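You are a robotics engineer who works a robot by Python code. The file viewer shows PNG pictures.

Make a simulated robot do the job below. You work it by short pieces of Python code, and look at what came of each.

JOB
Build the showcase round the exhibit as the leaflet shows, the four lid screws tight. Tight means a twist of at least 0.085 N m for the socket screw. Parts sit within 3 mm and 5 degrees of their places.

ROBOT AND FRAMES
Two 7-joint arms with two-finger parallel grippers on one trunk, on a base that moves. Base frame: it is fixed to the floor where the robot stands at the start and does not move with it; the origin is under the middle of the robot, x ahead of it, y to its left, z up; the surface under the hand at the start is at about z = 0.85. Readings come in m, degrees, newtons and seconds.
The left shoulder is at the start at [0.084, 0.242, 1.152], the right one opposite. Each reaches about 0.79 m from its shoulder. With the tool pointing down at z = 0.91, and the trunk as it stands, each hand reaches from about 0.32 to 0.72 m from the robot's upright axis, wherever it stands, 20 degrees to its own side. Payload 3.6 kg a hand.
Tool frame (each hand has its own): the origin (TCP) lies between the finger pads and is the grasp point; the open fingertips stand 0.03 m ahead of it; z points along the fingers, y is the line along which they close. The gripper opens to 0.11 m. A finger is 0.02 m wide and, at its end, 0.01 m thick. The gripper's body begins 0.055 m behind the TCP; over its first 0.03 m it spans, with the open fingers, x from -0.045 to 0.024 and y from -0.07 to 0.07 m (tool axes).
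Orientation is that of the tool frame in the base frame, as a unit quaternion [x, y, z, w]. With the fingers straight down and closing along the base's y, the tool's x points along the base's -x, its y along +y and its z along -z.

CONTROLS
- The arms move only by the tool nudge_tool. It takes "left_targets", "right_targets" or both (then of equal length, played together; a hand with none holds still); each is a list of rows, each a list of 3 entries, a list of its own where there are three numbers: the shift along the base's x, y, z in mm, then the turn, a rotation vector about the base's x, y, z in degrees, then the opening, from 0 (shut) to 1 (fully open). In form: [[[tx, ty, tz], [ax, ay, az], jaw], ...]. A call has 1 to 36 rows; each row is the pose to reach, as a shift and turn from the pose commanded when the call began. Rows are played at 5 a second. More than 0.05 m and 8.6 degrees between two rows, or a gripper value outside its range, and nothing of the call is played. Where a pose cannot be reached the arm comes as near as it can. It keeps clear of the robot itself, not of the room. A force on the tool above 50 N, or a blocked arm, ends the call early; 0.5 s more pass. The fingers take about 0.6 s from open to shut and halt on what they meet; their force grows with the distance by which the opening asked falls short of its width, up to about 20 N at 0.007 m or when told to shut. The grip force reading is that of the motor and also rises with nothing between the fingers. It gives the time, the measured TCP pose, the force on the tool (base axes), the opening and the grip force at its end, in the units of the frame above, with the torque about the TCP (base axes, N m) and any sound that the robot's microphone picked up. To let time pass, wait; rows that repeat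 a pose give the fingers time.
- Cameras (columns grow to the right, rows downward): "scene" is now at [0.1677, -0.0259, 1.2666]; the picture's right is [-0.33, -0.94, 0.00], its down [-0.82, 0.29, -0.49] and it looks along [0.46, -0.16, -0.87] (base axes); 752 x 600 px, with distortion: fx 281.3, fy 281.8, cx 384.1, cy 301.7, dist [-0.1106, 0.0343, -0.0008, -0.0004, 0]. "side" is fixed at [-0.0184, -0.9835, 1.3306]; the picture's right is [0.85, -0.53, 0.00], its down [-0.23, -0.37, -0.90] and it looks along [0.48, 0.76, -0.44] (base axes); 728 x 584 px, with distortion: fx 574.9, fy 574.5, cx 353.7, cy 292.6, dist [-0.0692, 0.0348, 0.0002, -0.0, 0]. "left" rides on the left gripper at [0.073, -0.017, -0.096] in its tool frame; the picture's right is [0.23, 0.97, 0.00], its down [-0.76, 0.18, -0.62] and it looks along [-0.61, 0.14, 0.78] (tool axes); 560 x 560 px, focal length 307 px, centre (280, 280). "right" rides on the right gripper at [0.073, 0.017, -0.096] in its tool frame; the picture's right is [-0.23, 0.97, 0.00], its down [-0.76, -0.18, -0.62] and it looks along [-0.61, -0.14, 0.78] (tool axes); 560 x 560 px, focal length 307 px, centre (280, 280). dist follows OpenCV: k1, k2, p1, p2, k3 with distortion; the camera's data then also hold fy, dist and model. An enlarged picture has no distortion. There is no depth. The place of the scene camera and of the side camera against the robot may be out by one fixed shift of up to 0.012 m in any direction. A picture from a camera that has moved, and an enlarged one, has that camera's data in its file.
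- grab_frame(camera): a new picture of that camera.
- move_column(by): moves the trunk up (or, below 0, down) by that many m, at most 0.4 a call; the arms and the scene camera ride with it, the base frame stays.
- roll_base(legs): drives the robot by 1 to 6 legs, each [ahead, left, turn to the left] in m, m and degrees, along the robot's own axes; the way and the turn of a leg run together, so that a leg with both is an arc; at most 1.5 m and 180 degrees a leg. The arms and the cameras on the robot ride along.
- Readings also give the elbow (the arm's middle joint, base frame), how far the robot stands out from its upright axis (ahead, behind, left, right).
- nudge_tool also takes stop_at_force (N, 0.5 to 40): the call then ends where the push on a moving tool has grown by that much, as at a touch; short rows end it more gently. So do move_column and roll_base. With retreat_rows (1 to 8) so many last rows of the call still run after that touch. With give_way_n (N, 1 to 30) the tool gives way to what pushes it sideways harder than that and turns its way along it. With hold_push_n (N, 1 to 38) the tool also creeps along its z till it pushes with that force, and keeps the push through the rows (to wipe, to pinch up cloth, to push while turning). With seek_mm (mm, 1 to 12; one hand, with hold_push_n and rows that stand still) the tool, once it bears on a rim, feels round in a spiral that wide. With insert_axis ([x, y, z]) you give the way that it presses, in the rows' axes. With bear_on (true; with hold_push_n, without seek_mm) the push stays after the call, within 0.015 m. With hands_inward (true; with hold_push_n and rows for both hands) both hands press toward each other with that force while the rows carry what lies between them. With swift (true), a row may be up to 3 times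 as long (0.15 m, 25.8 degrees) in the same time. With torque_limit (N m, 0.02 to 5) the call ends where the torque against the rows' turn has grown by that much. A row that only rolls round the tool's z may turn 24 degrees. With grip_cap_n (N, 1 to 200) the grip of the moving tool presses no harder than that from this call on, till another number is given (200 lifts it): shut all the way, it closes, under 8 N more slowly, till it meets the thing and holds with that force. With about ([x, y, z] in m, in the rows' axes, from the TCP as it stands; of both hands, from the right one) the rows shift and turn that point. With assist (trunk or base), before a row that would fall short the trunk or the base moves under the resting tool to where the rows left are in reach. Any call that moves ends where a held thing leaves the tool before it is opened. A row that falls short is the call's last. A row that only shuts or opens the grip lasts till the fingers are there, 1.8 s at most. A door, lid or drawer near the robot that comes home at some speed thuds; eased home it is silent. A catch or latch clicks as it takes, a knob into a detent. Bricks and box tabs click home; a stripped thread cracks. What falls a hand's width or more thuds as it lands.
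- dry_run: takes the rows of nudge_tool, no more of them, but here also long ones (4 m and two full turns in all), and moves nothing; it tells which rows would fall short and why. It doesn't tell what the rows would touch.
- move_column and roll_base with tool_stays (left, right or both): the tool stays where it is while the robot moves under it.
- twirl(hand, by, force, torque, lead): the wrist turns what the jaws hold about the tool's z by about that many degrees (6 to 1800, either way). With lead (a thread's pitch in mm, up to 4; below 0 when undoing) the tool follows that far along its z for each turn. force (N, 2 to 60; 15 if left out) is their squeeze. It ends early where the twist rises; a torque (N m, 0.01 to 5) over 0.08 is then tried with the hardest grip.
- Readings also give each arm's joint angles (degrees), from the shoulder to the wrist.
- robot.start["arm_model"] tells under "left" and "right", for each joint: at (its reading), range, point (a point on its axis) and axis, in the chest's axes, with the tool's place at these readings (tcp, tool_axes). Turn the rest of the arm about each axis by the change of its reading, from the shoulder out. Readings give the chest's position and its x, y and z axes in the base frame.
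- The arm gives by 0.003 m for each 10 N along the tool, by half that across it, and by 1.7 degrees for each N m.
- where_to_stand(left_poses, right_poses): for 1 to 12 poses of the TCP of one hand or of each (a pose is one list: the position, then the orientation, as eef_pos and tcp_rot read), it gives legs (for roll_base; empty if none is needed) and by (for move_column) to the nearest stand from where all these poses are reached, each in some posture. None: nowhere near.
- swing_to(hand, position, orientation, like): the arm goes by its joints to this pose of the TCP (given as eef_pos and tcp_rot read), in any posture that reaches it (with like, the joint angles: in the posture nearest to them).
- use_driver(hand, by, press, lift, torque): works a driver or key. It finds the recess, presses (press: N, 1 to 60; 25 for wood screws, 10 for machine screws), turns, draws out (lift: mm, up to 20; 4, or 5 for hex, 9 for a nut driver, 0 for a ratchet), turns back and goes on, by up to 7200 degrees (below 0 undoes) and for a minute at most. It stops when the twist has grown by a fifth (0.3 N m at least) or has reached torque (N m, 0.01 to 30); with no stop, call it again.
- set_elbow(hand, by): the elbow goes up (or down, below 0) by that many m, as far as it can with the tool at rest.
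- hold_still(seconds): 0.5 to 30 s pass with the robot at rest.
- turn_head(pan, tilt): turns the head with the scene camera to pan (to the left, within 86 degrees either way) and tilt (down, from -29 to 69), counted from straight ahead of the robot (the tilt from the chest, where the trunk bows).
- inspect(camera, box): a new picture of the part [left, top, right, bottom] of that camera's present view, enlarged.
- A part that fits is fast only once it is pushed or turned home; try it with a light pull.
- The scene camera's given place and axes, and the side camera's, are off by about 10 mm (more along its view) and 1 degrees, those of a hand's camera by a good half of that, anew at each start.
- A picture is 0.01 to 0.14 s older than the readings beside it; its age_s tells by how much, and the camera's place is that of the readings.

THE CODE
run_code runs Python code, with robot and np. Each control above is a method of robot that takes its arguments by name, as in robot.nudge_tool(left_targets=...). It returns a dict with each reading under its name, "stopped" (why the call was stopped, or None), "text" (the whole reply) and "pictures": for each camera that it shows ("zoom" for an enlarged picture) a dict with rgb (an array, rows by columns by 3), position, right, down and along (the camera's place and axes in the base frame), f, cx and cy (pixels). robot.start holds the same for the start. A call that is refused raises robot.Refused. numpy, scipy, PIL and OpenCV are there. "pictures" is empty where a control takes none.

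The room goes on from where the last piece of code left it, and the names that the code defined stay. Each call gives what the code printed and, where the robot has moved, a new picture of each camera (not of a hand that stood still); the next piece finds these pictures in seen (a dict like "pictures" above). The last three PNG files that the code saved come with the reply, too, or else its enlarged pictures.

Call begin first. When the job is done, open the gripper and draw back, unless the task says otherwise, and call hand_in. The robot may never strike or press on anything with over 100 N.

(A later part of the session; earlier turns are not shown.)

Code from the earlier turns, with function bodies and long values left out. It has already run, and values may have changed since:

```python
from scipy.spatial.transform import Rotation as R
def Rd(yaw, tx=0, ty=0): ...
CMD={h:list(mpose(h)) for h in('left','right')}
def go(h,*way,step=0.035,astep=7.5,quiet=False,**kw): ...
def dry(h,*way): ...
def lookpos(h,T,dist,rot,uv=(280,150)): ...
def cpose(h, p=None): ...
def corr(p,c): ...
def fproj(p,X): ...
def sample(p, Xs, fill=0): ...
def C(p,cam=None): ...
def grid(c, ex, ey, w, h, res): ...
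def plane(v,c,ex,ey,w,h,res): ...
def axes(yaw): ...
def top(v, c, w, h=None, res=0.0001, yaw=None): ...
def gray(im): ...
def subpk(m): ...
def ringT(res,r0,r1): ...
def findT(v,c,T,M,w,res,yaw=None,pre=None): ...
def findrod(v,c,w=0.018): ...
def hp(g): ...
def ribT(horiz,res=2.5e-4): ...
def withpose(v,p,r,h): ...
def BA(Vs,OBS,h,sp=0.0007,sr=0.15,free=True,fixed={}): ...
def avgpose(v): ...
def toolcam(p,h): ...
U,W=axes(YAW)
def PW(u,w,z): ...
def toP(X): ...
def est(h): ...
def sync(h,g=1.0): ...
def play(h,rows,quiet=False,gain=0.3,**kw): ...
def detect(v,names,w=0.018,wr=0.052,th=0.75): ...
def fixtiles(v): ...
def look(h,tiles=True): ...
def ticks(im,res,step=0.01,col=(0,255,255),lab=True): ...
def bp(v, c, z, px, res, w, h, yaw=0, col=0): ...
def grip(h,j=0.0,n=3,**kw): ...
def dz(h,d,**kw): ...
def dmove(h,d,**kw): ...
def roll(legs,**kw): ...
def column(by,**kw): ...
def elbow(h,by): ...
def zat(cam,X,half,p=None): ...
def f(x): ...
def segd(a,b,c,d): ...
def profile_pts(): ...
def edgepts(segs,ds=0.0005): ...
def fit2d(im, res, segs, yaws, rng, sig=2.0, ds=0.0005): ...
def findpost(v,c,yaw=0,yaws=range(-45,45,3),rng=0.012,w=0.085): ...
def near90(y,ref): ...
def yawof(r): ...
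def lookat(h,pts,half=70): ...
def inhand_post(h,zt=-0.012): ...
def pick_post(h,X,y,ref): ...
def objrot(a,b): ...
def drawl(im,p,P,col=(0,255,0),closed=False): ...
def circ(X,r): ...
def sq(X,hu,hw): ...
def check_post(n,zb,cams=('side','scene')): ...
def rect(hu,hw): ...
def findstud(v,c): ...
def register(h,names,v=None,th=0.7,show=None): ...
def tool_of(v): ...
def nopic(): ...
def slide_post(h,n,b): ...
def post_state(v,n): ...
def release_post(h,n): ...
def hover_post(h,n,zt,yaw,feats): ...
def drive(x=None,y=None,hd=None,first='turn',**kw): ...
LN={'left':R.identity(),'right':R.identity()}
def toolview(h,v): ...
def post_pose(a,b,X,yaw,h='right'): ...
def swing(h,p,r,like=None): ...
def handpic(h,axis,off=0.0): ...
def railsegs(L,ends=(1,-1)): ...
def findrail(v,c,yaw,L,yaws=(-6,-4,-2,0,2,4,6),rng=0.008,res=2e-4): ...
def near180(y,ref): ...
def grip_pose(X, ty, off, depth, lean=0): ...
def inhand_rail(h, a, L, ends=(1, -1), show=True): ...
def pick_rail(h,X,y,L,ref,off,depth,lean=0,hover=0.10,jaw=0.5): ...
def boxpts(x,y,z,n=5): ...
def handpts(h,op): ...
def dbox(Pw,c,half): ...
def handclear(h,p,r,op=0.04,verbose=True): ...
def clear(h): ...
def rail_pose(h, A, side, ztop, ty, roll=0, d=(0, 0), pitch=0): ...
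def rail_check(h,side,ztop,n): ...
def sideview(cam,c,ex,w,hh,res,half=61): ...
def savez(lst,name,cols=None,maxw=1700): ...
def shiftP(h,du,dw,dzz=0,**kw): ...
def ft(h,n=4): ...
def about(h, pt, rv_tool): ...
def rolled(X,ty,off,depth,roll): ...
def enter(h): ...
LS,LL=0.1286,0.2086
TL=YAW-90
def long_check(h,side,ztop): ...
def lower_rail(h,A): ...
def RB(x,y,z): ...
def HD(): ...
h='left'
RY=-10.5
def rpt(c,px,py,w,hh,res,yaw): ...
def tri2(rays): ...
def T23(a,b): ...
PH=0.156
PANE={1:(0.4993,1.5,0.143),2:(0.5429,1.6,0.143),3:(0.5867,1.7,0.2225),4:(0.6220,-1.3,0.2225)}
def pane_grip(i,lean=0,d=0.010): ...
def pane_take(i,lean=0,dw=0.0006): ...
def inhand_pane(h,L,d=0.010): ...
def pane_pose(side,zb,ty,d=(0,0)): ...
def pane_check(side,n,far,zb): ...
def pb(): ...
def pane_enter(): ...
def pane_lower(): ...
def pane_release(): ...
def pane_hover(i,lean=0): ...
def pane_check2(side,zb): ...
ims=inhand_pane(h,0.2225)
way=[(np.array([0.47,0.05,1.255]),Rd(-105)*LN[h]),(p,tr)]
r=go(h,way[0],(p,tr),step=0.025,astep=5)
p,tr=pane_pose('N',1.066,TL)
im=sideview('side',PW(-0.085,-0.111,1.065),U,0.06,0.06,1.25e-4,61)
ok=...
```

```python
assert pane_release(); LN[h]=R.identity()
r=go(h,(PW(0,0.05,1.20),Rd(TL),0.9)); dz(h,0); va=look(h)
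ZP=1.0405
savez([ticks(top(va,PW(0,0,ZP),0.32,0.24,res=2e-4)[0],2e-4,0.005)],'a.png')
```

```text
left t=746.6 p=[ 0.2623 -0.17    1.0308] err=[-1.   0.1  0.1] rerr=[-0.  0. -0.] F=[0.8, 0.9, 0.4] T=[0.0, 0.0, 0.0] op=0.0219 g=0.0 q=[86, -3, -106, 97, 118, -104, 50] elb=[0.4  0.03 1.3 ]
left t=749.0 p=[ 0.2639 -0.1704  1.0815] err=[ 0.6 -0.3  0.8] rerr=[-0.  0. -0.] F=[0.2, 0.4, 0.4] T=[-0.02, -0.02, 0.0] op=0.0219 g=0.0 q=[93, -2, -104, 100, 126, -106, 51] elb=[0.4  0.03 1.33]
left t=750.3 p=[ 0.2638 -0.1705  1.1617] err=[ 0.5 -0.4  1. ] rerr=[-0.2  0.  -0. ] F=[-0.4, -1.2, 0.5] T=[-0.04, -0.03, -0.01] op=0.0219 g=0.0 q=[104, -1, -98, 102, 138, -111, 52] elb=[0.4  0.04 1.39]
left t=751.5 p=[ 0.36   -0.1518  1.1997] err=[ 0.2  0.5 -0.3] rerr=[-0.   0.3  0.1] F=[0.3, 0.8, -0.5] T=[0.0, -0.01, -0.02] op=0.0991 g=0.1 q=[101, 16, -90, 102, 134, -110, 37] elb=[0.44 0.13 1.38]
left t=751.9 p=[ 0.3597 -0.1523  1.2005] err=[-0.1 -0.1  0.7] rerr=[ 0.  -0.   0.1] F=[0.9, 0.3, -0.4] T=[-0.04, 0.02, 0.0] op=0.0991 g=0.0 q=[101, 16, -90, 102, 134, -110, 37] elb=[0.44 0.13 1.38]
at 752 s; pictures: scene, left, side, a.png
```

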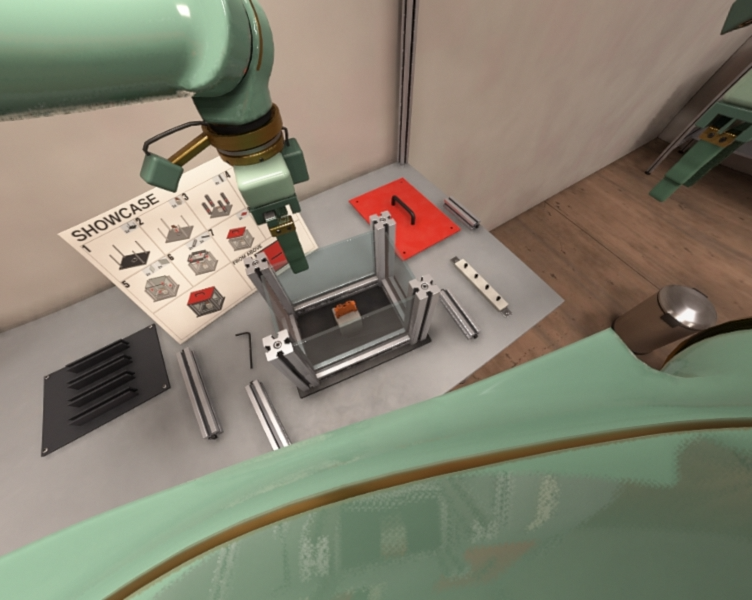

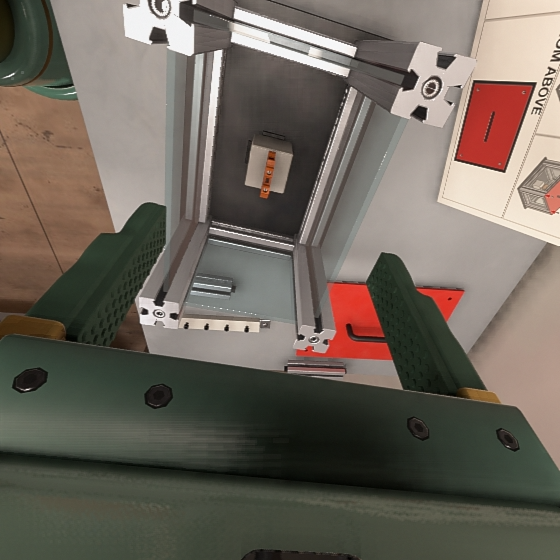

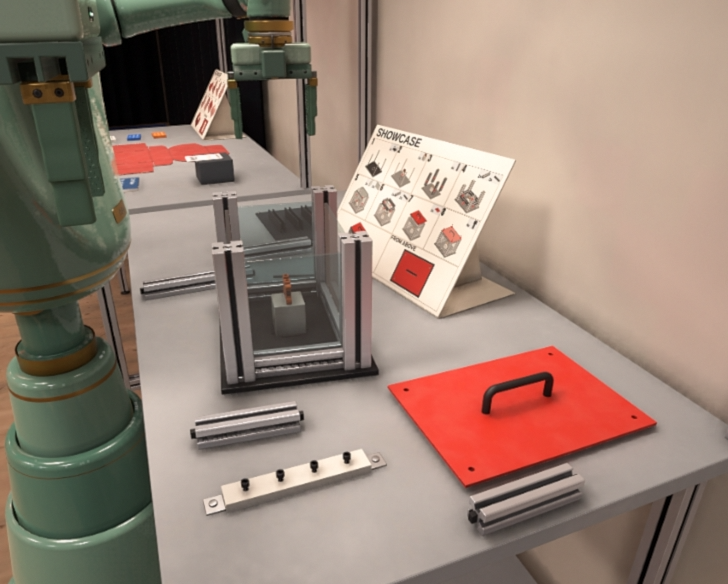

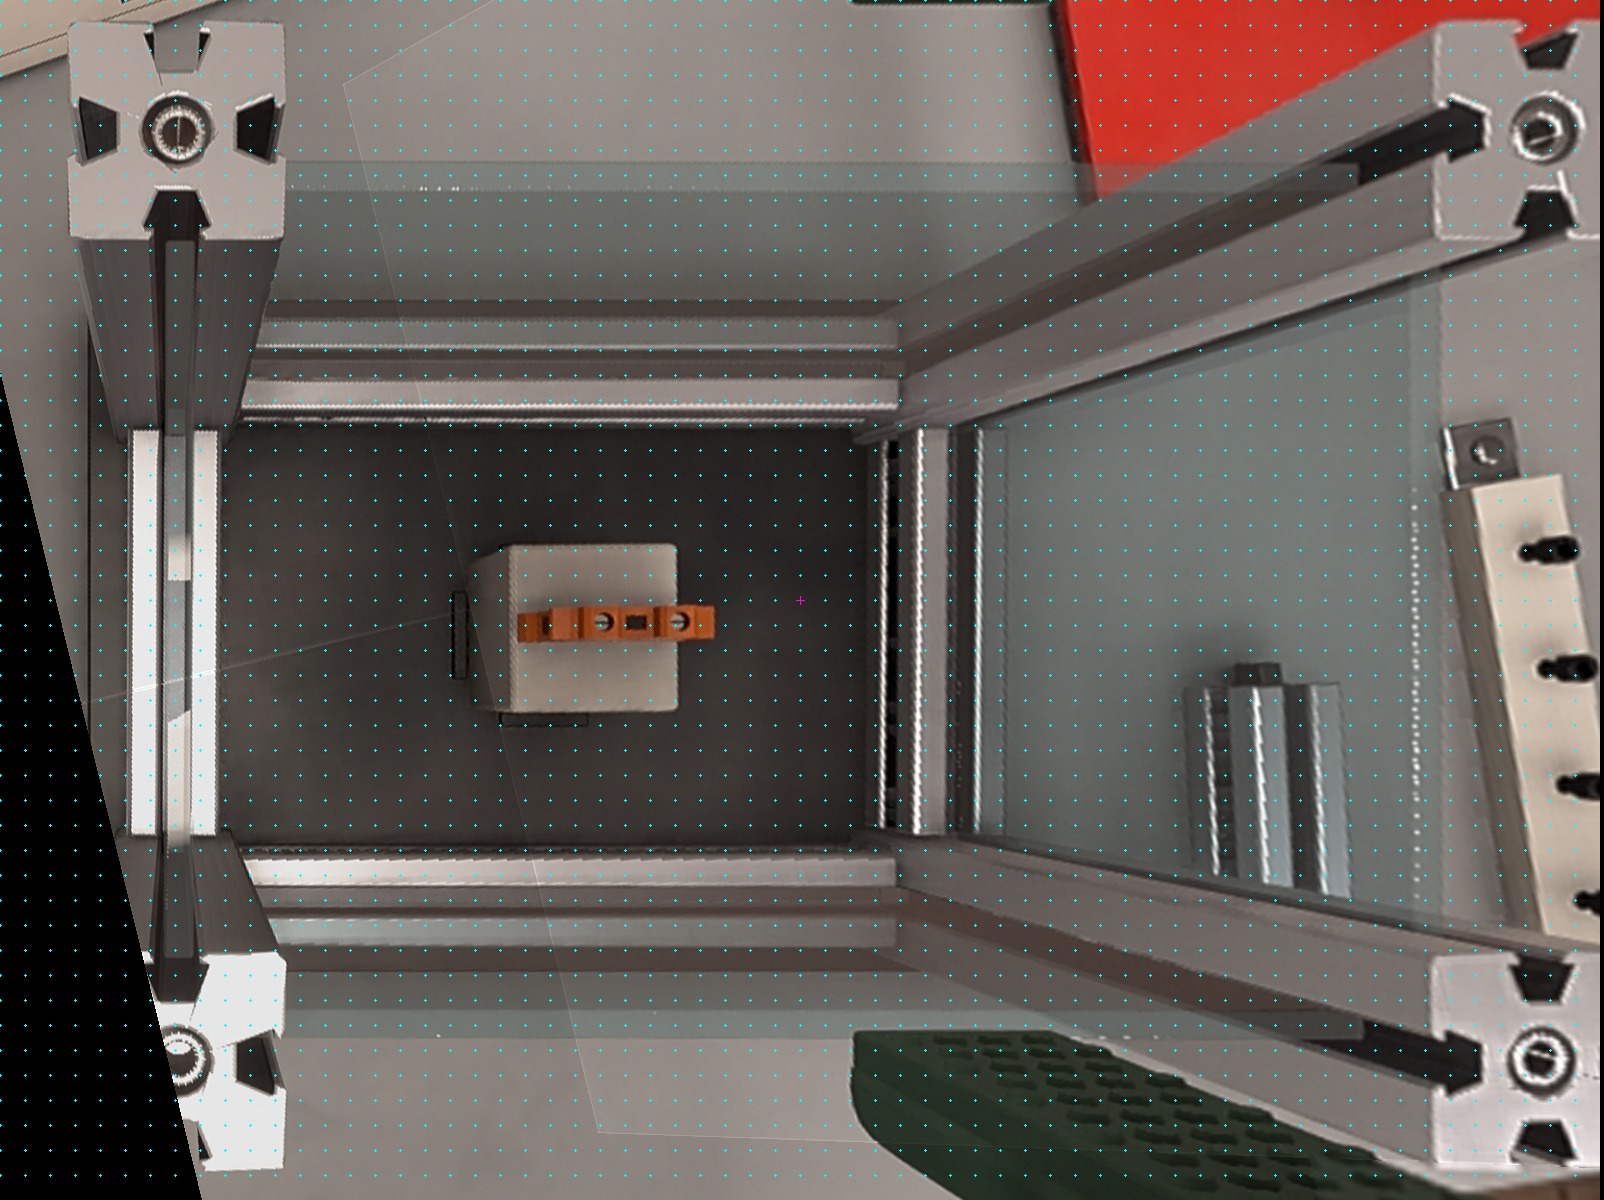

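```python
X2_=np.array([0.452,0.141,0.88]); X3_=np.array([0.275,0.06,0.88])
p,tr,ln=grip_pose(X2_,-9.5,0.028,0.024,14)
r=go(h,(np.array([0.42,0.10,1.17]),Rd(-60),0.45),(p+[0.015,0,0.13],tr),step=0.03)
dz(h,0,quiet=True); v=look(h)
X2,y2,s,im=findrail(v,X2_,-9.5,LL,range(-6,7,2),0.01); print(X2,y2,s)
savez([im],'a.png')
```

```text
left t=755.6 p=[0.4462 0.1445 1.0145] err=[-0.3  0.1 -0.6] rerr=[0.3 0.  0.2] F=[0.3, -0.9, -0.1] T=[-0.03, 0.03, -0.02] op=0.05 g=0.0 q=[85, 65, -108, 111, 117, -89, 87] elb=[0.39 0.38 1.31]
[0.4504 0.1396 0.88  ] -9.554779363904936 0.6396968756798851
at 756 s; pictures: scene, left, side, a.png
```

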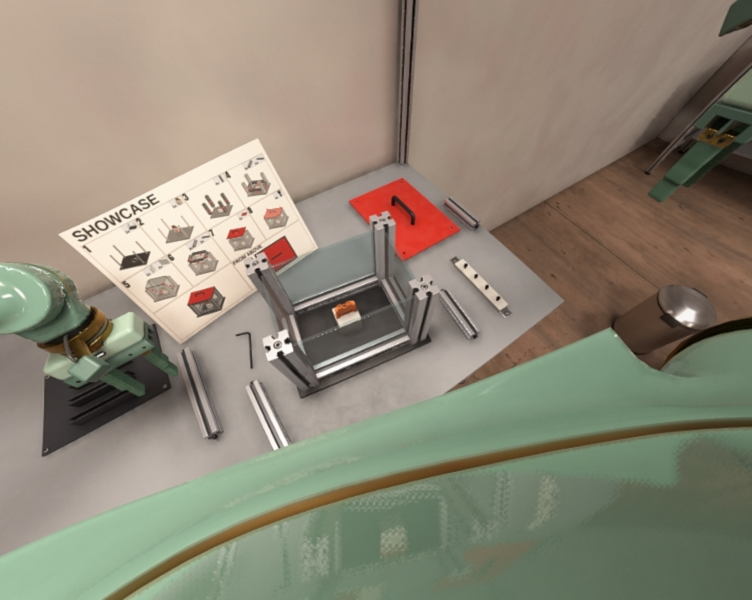

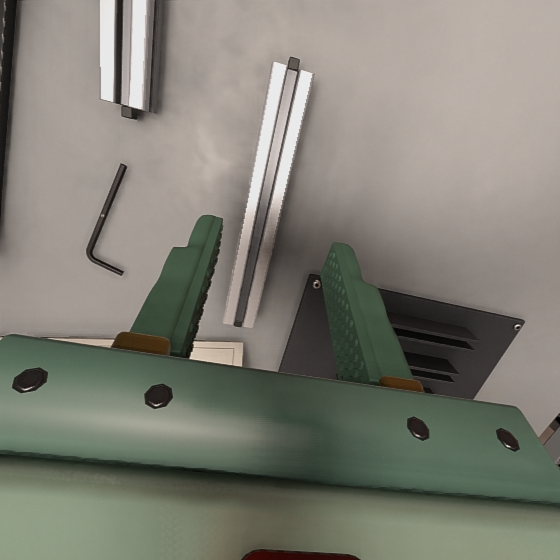

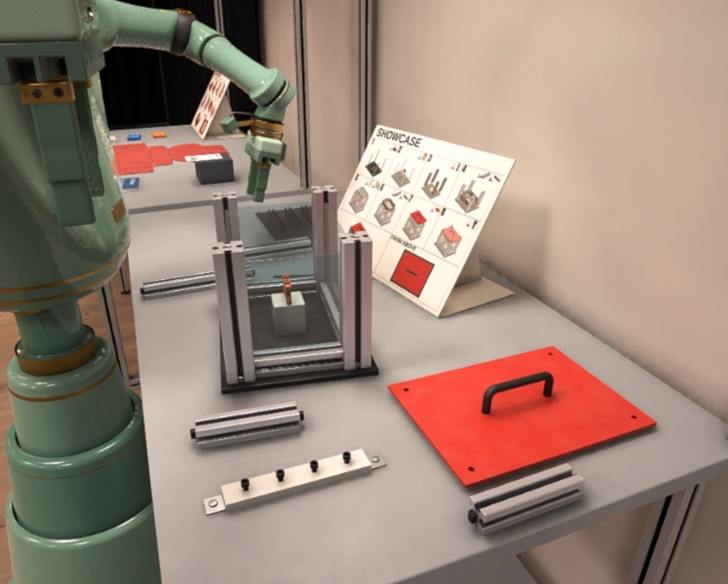

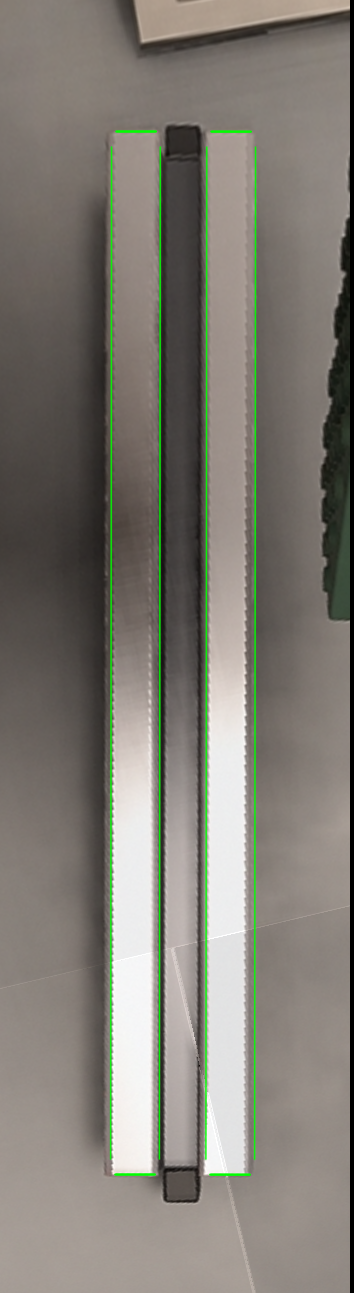

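```python
A,im=pick_rail(h,X2,y2,LL,-9.5,0.028,0.024,14,hover=0.10,jaw=0.45)
r=dz(h,0.06,step=0.01)
im2=inhand_rail(h,A,LL)
savez([im[600:],im2[:1100]],'a.png')
```

```text
left t=757.0 p=[0.4064 0.1471 0.9848] err=[ 1.1 -0.1 -0.3] rerr=[ 0.2 -0.1  0.2] F=[0.0, -0.3, -0.4] T=[0.02, 0.01, -0.03] op=0.05 g=0.0 q=[80, 66, -109, 117, 108, -84, 91] elb=[0.38 0.39 1.3 ]
rail [0.4507 0.1405 0.88  ] -9.51 0.56 [0.3 0.9 0. ]
clear {'fore': (198.0, 'NL'), 'upper': (333.0, 'NL'), 'cam': (166.7, 'NL'), 'body': (147.5, 'NL'), 'box': (194.3, 'NL'), 'ring': (180.9, 'NL')}
left t=760.2 p=[0.4311 0.1434 0.8855] err=[ 0.9 -0.2  0.4] rerr=[-0.1  0.3 -0.1] F=[0.4, -0.4, 0.1] T=[-0.03, -0.01, 0.0] op=0.05 g=0.1 q=[70, 56, -111, 98, 102, -70, 78] elb=[0.4  0.35 1.25]
left t=761.2 p=[0.4304 0.1434 0.8848] err=[ 0.3 -0.3 -0.4] rerr=[-0.2 -0.   0.1] F=[-0.9, 1.0, 1.3] T=[0.06, 0.05, -0.03] op=0.0298 g=19.6 q=[70, 56, -111, 98, 102, -70, 78] elb=[0.4  0.35 1.25]
rail top middle in the tool [-0.0208  0.      0.0053]
left t=762.5 p=[0.4288 0.144  0.9058] err=[-1.3  0.3  0.6] rerr=[-0.2 -0.   0.1] F=[0.0, -0.3, -1.6] T=[0.05, 0.05, 0.0] op=0.0298 g=20.0 q=[72, 58, -111, 102, 103, -72, 80] elb=[0.4  0.36 1.26]
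left t=764.1 p=[0.4299 0.142  0.9647] err=[ 0.3 -1.8 -0.5] rerr=[-0.1 -0.   0. ] F=[0.0, -0.1, -2.2] T=[0.05, 0.08, -0.03] op=0.0298 g=19.9 q=[79, 63, -110, 110, 109, -81, 85] elb=[0.39 0.38 1.29]
at 764 s; pictures: scene, left, side, a.png
```

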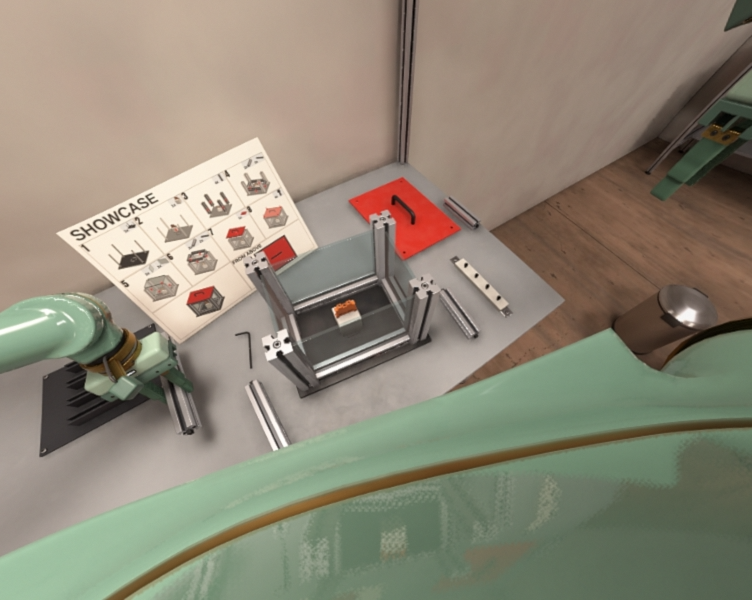

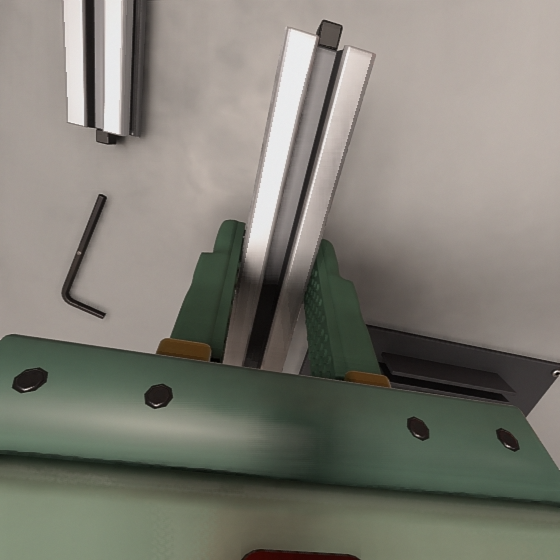

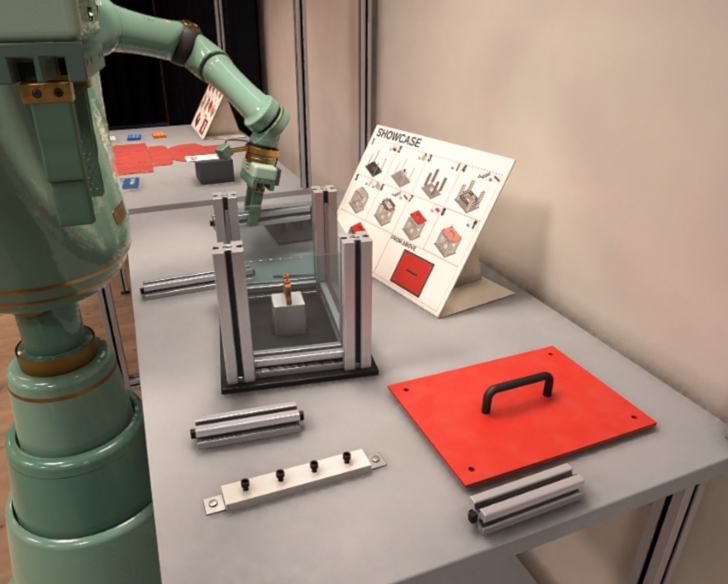

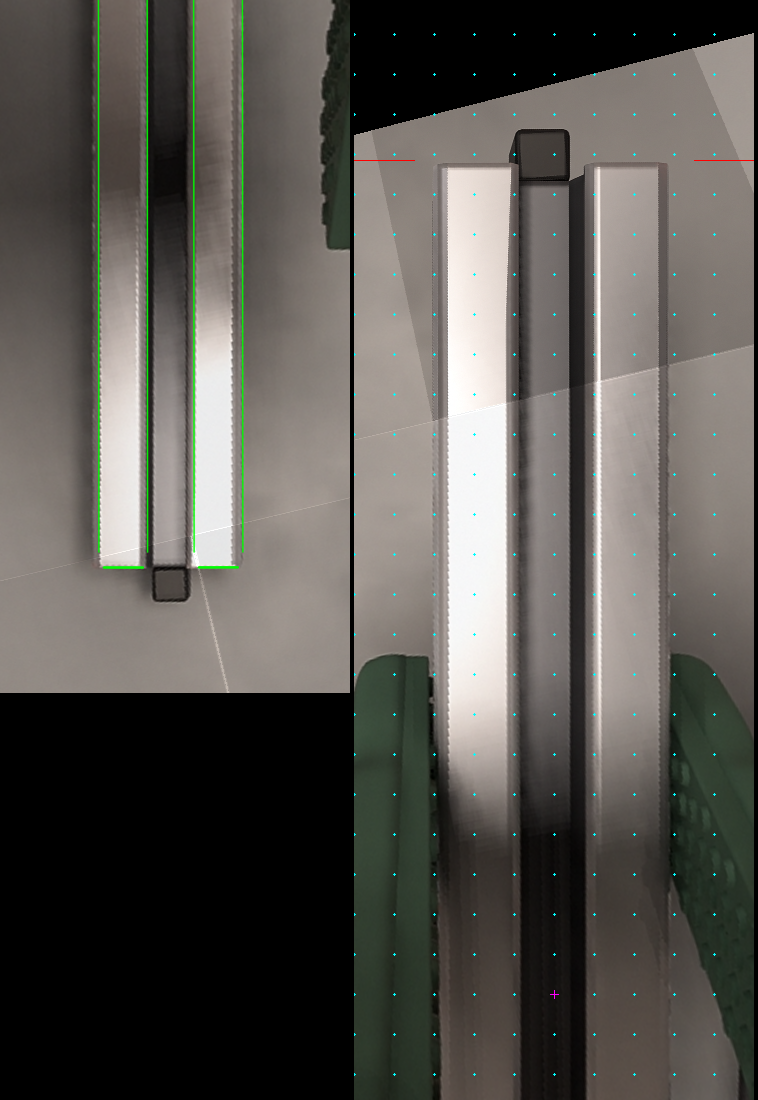

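```python
A=A+[-0.0004,-0.0003,0]
def rtop():
    p,r=est(h); return toP(p+(r*LN[h].inv()).apply(A))
def rail_to(side,ty,via):
    p,tr=rail_pose(h,A,side,1.13,ty)
    r=go(h,*via,(p,tr),step=0.025,astep=5); assert not r['bad']
    p,tr=rail_pose(h,A,side,1.11,ty); go(h,(p,tr),step=0.01,quiet=True); dz(h,0,quiet=True)
    p,tr=rail_pose(h,A,side,1.0965,ty); go(h,(p,tr),step=0.003,stop_at_force=3,gain=0); print(rtop())
rail_to('F',TL,[(np.array([0.43,0.14,1.15]),Rd(-40)*LN[h]),(np.array([0.44,0.0,1.15]),Rd(-90)*LN[h])])
savez(long_check(h,'F',rtop()[2]),'a.png',3)
```

```text
left t=770.1 p=[ 0.4307 -0.208   1.136 ] err=[0.3 0.1 0.7] rerr=[-0.1 -0.1 -0. ] F=[0.2, 0.1, -2.4] T=[0.03, -0.01, -0.04] op=0.0298 g=19.4 q=[92, -1, -93, 67, 130, -125, 28] elb=[0.4  0.04 1.33]
left t=772.9 p=[ 0.4314 -0.2087  1.1006] err=[ 1.  -0.6 -1.2] rerr=[-0.1 -0.1  0.1] F=[-0.6, 0.2, -0.9] T=[0.03, -0.01, 0.01] op=0.0298 g=20.6 q=[88, -1, -93, 66, 124, -122, 25] elb=[0.4  0.04 1.31]
[ 0.0859 -0.0002  1.0956]
at 773 s; pictures: scene, left, side, a.png
```

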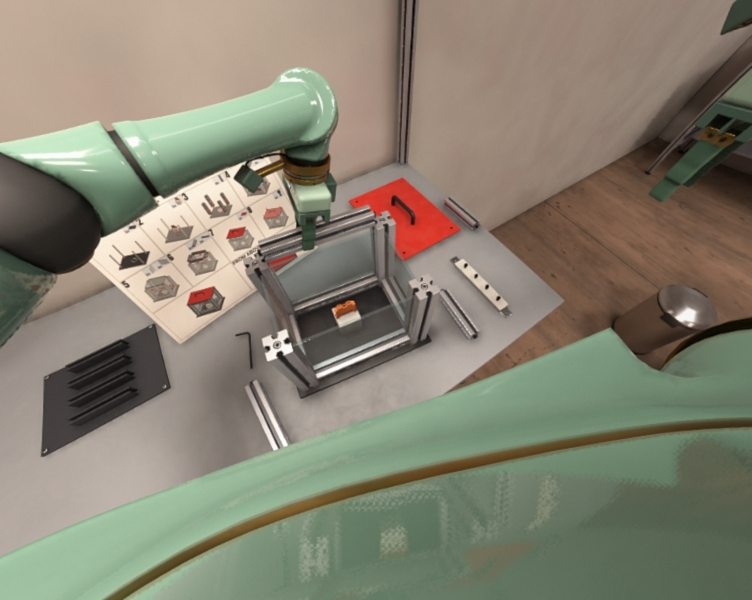

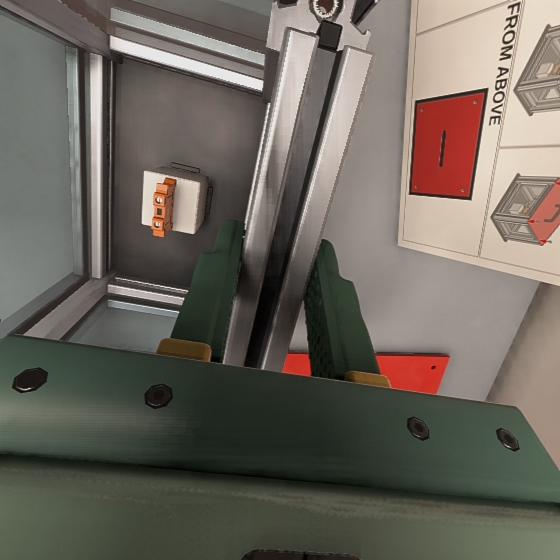

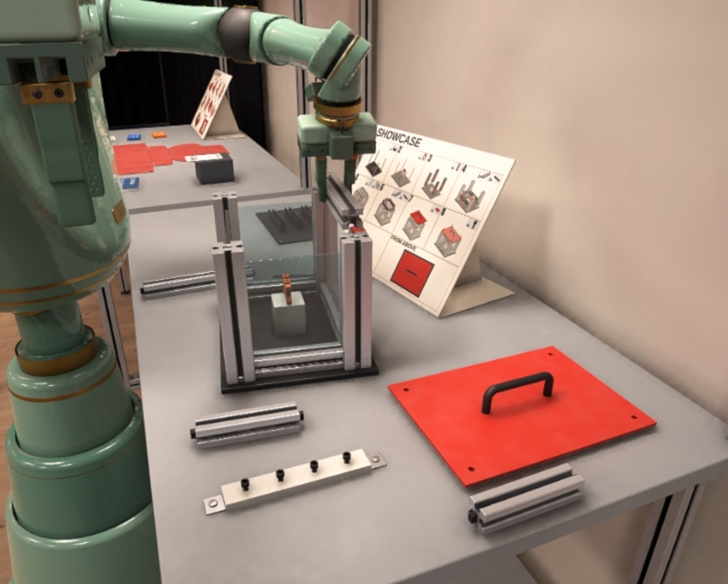

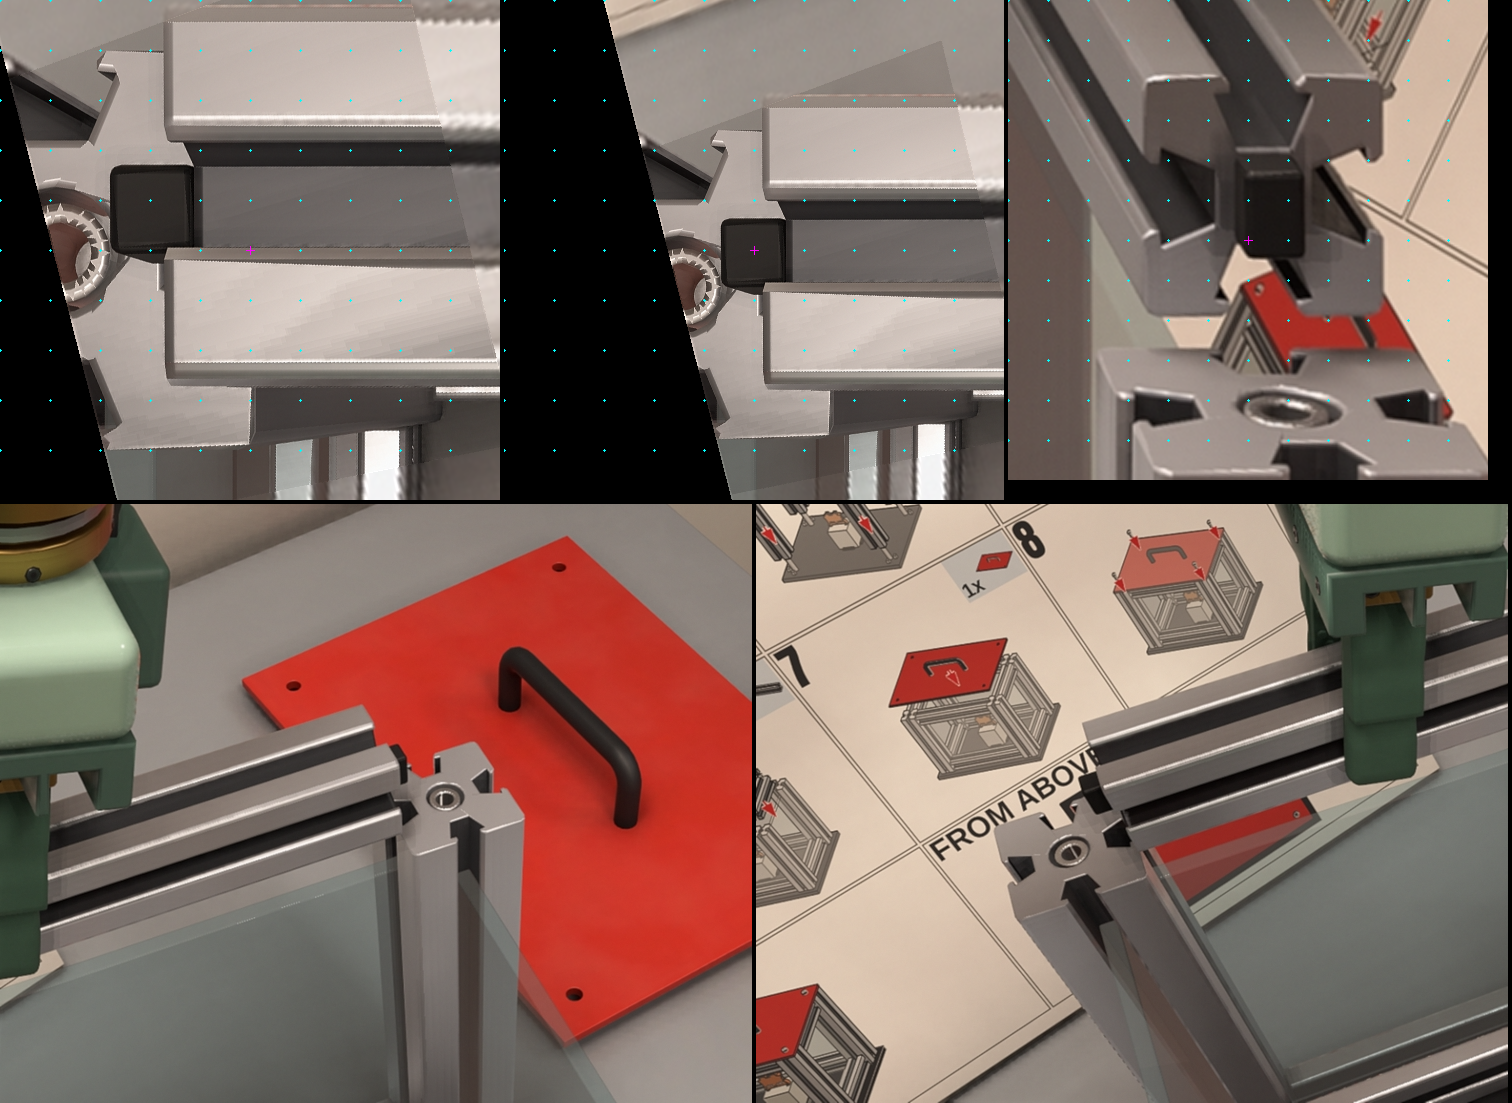

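```python
shiftP(h,-0.8,0.0,-1.0)
def upper_enter():
    r=dz(h,-0.007,step=0.001,stop_at_force=3,gain=0); print(rtop())
    if r['bad']: return False
    r=dz(h,1.073-rtop()[2],step=0.003,stop_at_force=3.5,gain=0); print(rtop())
    if r['bad']: return False
    r=dz(h,-0.016,step=0.001,stop_at_force=4,gain=0); print(rtop())
    return rtop()[2]<1.064
ok=upper_enter(); print(ok)
savez(long_check(h,'F',rtop()[2])[1:],'a.png',2)
```

```text
left t=773.6 p=[ 0.4287 -0.2074  1.1   ] err=[-0.9  0.4 -0.8] rerr=[-0.1 -0.1  0.1] F=[-0.5, -0.2, -2.0] T=[0.05, 0.01, 0.02] op=0.0298 g=20.2 q=[88, -1, -93, 66, 124, -122, 26] elb=[0.4  0.04 1.31]
left t=775.3 p=[ 0.4302 -0.208   1.0935] err=[ 0.6 -0.2 -0.3] rerr=[-0.1 -0.3 -0. ] F=[0.0, 0.0, -2.8] T=[0.06, -0.01, -0.01] op=0.0298 g=19.7 q=[87, -1, -93, 66, 123, -122, 25] elb=[0.4  0.04 1.31]
[ 0.0845 -0.0001  1.088 ]
left t=776.9 p=[ 0.4311 -0.2077  1.0791] err=[1.5 0.1 0.3] rerr=[-0.1 -0.3 -0. ] F=[0.7, 0.0, -1.4] T=[0.06, -0.01, 0.01] op=0.0298 g=20.4 q=[85, -2, -93, 65, 121, -120, 24] elb=[0.4  0.04 1.3 ]
[0.0844 0.0006 1.0737]
   >> stopped in row 15 (left hand): the force on the tool changed by as much as was asked; the commanded pose now lies on the row's line, as far along as the tool got
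STOP left t=780.4 p=[ 0.4304 -0.2071  1.0669] err=[  0.8   0.7 -11.9] rerr=[-0.1 -0.3 -0. ] F=[0.2, 0.6, -2.9] T=[0.0, -0.02, 0.0] op=0.0298 g=20.0 q=[83, -2, -94, 64, 119, -119, 23] elb=[0.39 0.04 1.29]
[0.0841 0.0006 1.0612]
True
at 780 s; pictures: scene, left, side, a.png
```

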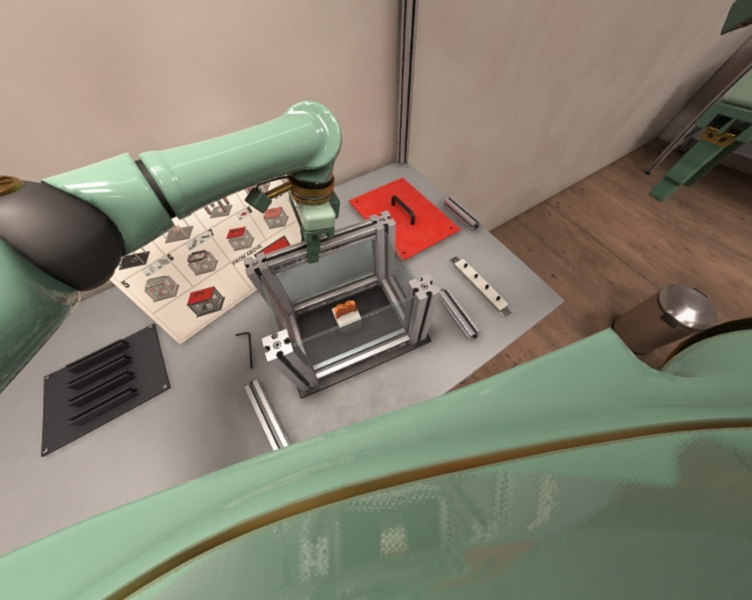

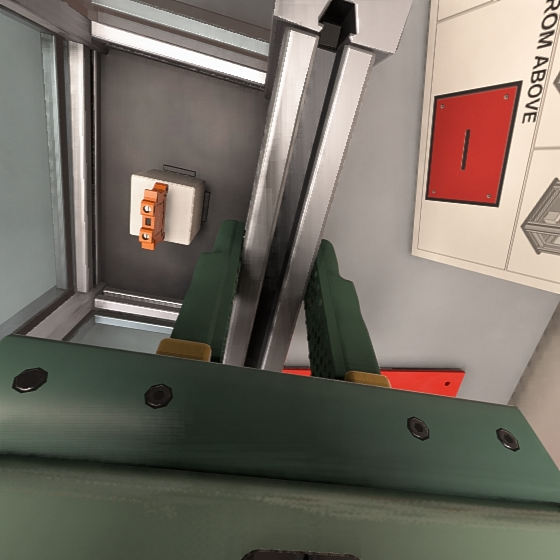

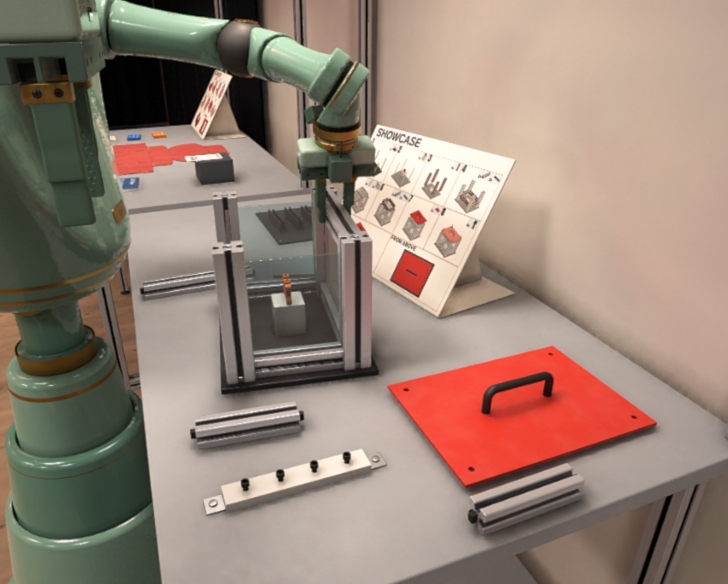

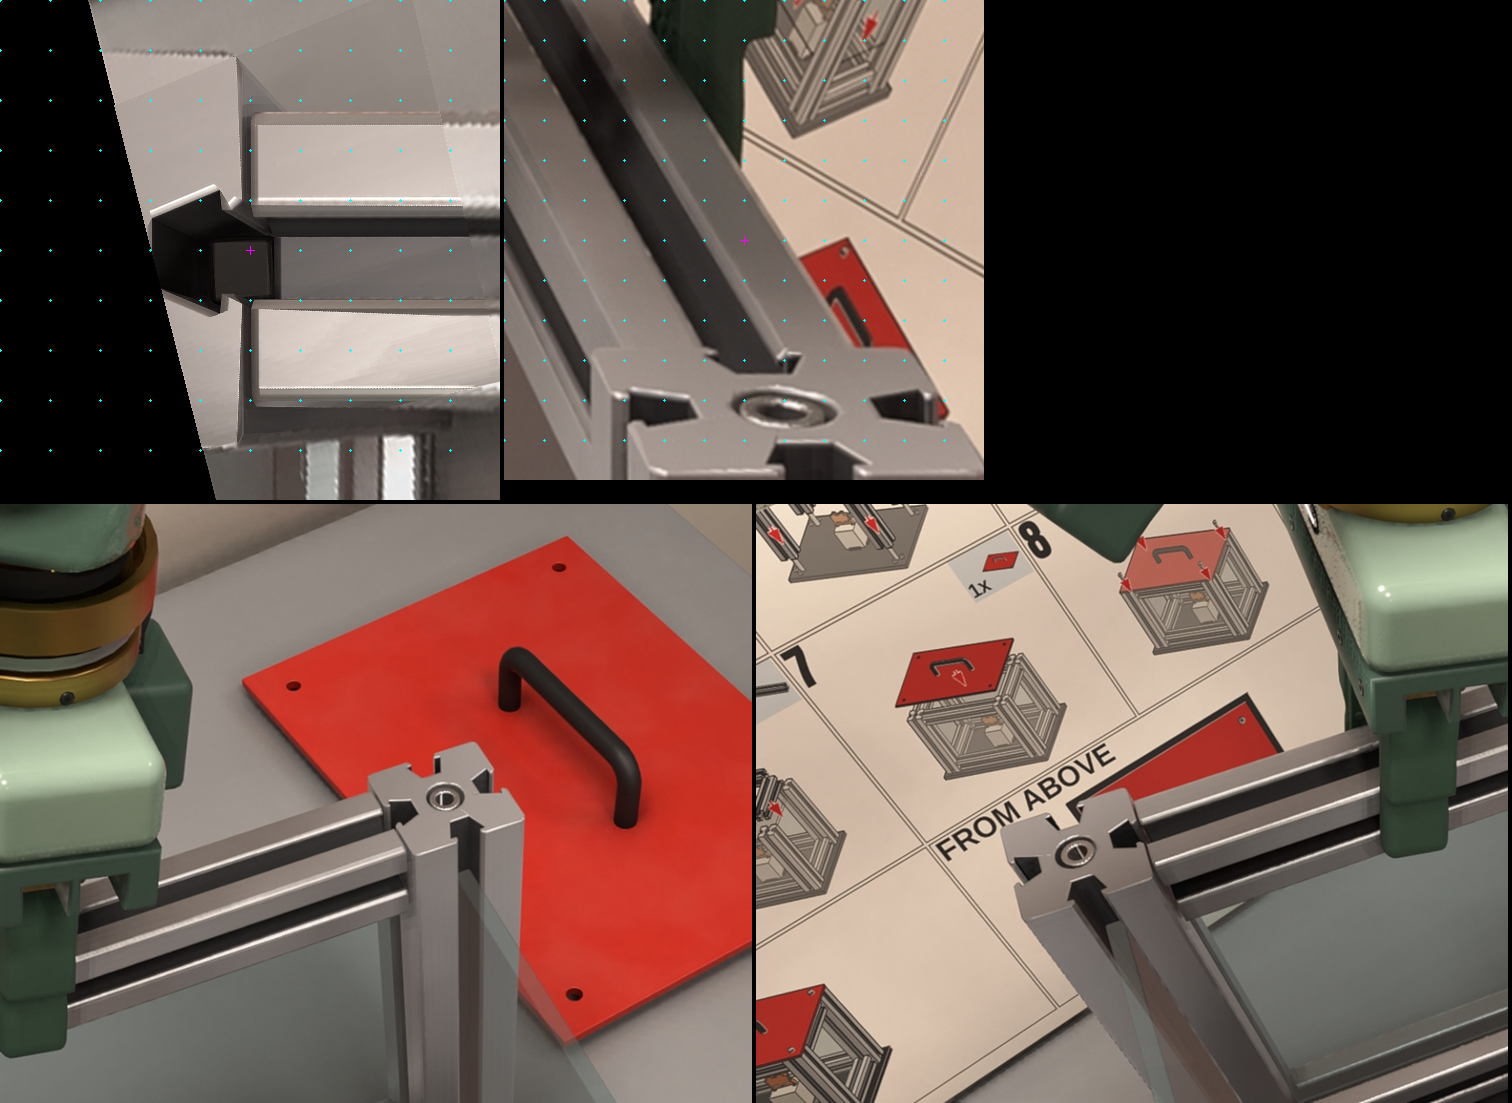

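```python
def rail_release():
    grip(h,0.42); r=dz(h,0.04,step=0.006,stop_at_force=3,gain=0)
    if not r['bad']: r=dz(h,0.05,step=0.02)
    return not r['bad']
assert rail_release()
p,tr,ln=grip_pose(X3_,-9,0.028,0.024,14)
way=[(np.array([0.38,0.04,1.16]),Rd(-60)*ln,0.45),(p+[0.03,0.005,0.22],tr),(p+[0.015,0,0.13],tr)]
dry(h,*way,(p+Rd(-9).apply([0.025,0,-0.1]),),(p,))
print(handclear(h,p,tr,0.05),handclear(h,p+[0.015,0,0.13],tr,0.05))
```

```text
left t=781.3 p=[ 0.4299 -0.2068  1.0665] err=[ 0.2  0.5 -0. ] rerr=[ 0.  -0.1  0. ] F=[-0.6, 0.1, -0.3] T=[-0.03, 0.0, -0.02] op=0.0459 g=0.1 q=[83, -2, -94, 64, 119, -119, 23] elb=[0.39 0.04 1.29]
left t=783.4 p=[ 0.4297 -0.2079  1.1061] err=[-0.  -0.6 -0.4] rerr=[ 0.  -0.1  0. ] F=[0.5, -1.2, 0.0] T=[0.0, 0.01, 0.01] op=0.0459 g=0.1 q=[88, -1, -93, 66, 126, -123, 26] elb=[0.4  0.04 1.32]
left t=784.3 p=[ 0.4298 -0.2067  1.1568] err=[0.1 0.6 0.3] rerr=[-0.1  0.   0. ] F=[0.0, -0.4, 0.9] T=[0.0, -0.01, 0.02] op=0.0459 g=0.0 q=[95, -1, -93, 68, 134, -127, 28] elb=[0.4  0.04 1.35]
every row is in reach
{'cam': (np.float64(87.2), 'NL'), 'body': (np.float64(29.8), 'NL'), 'box': (np.float64(61.6), 'NL'), 'ring': (np.float64(51.1), 'NL')} {'cam': (np.float64(119.0), 'NL'), 'body': (np.float64(31.9), 'NL'), 'box': (np.float64(64.4), 'NL'), 'ring': (np.float64(79.9), 'NL')}
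at 784 s; pictures: scene, left, side
```

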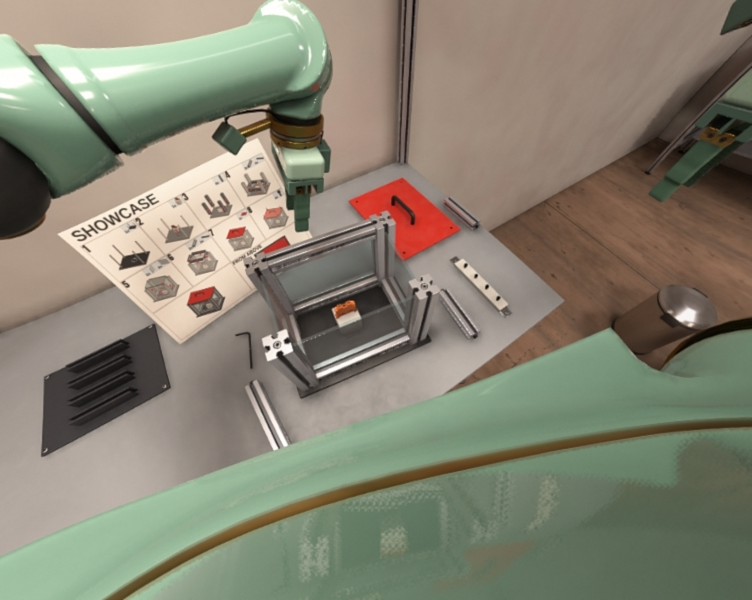

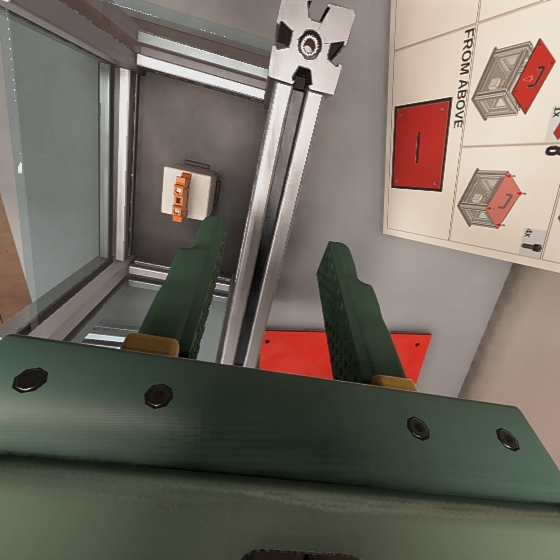

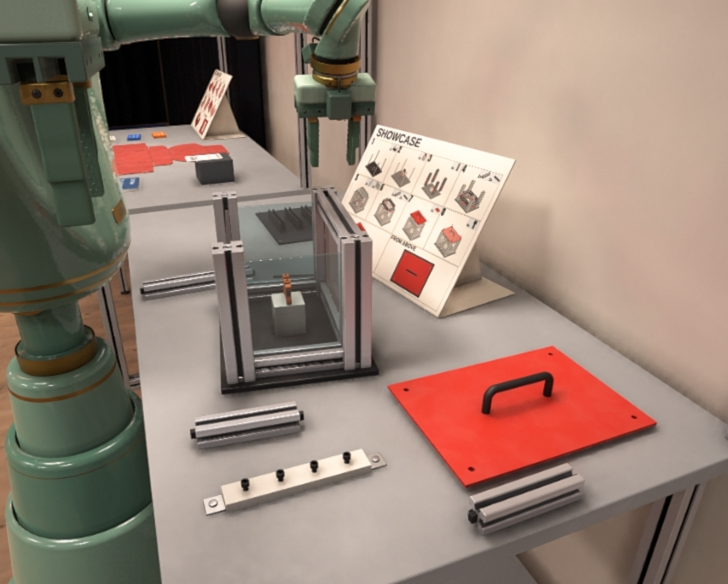

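```python
r=go(h,(np.array([0.44,0.05,1.17]),Rd(-60)*ln,0.45))
drive(-0.07,0.015,-25,first='move')
r=go(h,(p+[0.03,0.015,0.24],tr),(p+[0.015,0.01,0.13],tr),step=0.025); assert not r['bad']
dz(h,0,quiet=True); v=look(h); clear(h)
X2,y2,s,im=findrail(v,X3_,-9,LL,range(-6,7,2),0.01); print(X2,y2,s)
savez([im],'a.png')
```

```text
left t=786.4 p=[0.4407 0.051  1.17  ] err=[0.7 1.  0. ] rerr=[-0.6  0.3  0. ] F=[-0.5, -0.8, -0.4] T=[-0.01, -0.01, -0.03] op=0.0496 g=0.1 q=[106, 48, -105, 113, 142, -115, 67] elb=[0.43 0.3  1.39]
base [-0.0663, 0.011, -25.7] stopped None chest [-0.0539, 0.0045, 1.3419]
left t=790.9 p=[0.2685 0.0729 1.016 ] err=[-1.  -0.3  0.9] rerr=[ 0.2 -0.1  0.2] F=[0.4, 0.4, 0.1] T=[-0.01, -0.04, -0.01] op=0.0496 g=0.0 q=[89, 51, -117, 127, 108, -80, 114] elb=[0.36 0.33 1.32]
clear {'fore': (124.0, 'NL'), 'upper': (348.0, 'NL'), 'cam': (125.6, 'NL'), 'body': (41.7, 'NL'), 'box': (74.0, 'NL'), 'ring': (86.8, 'NL')}
[0.2751 0.061  0.88  ] -9.115174332693938 0.6232587402591279
at 791 s; pictures: scene, right, left, side, a.png
```

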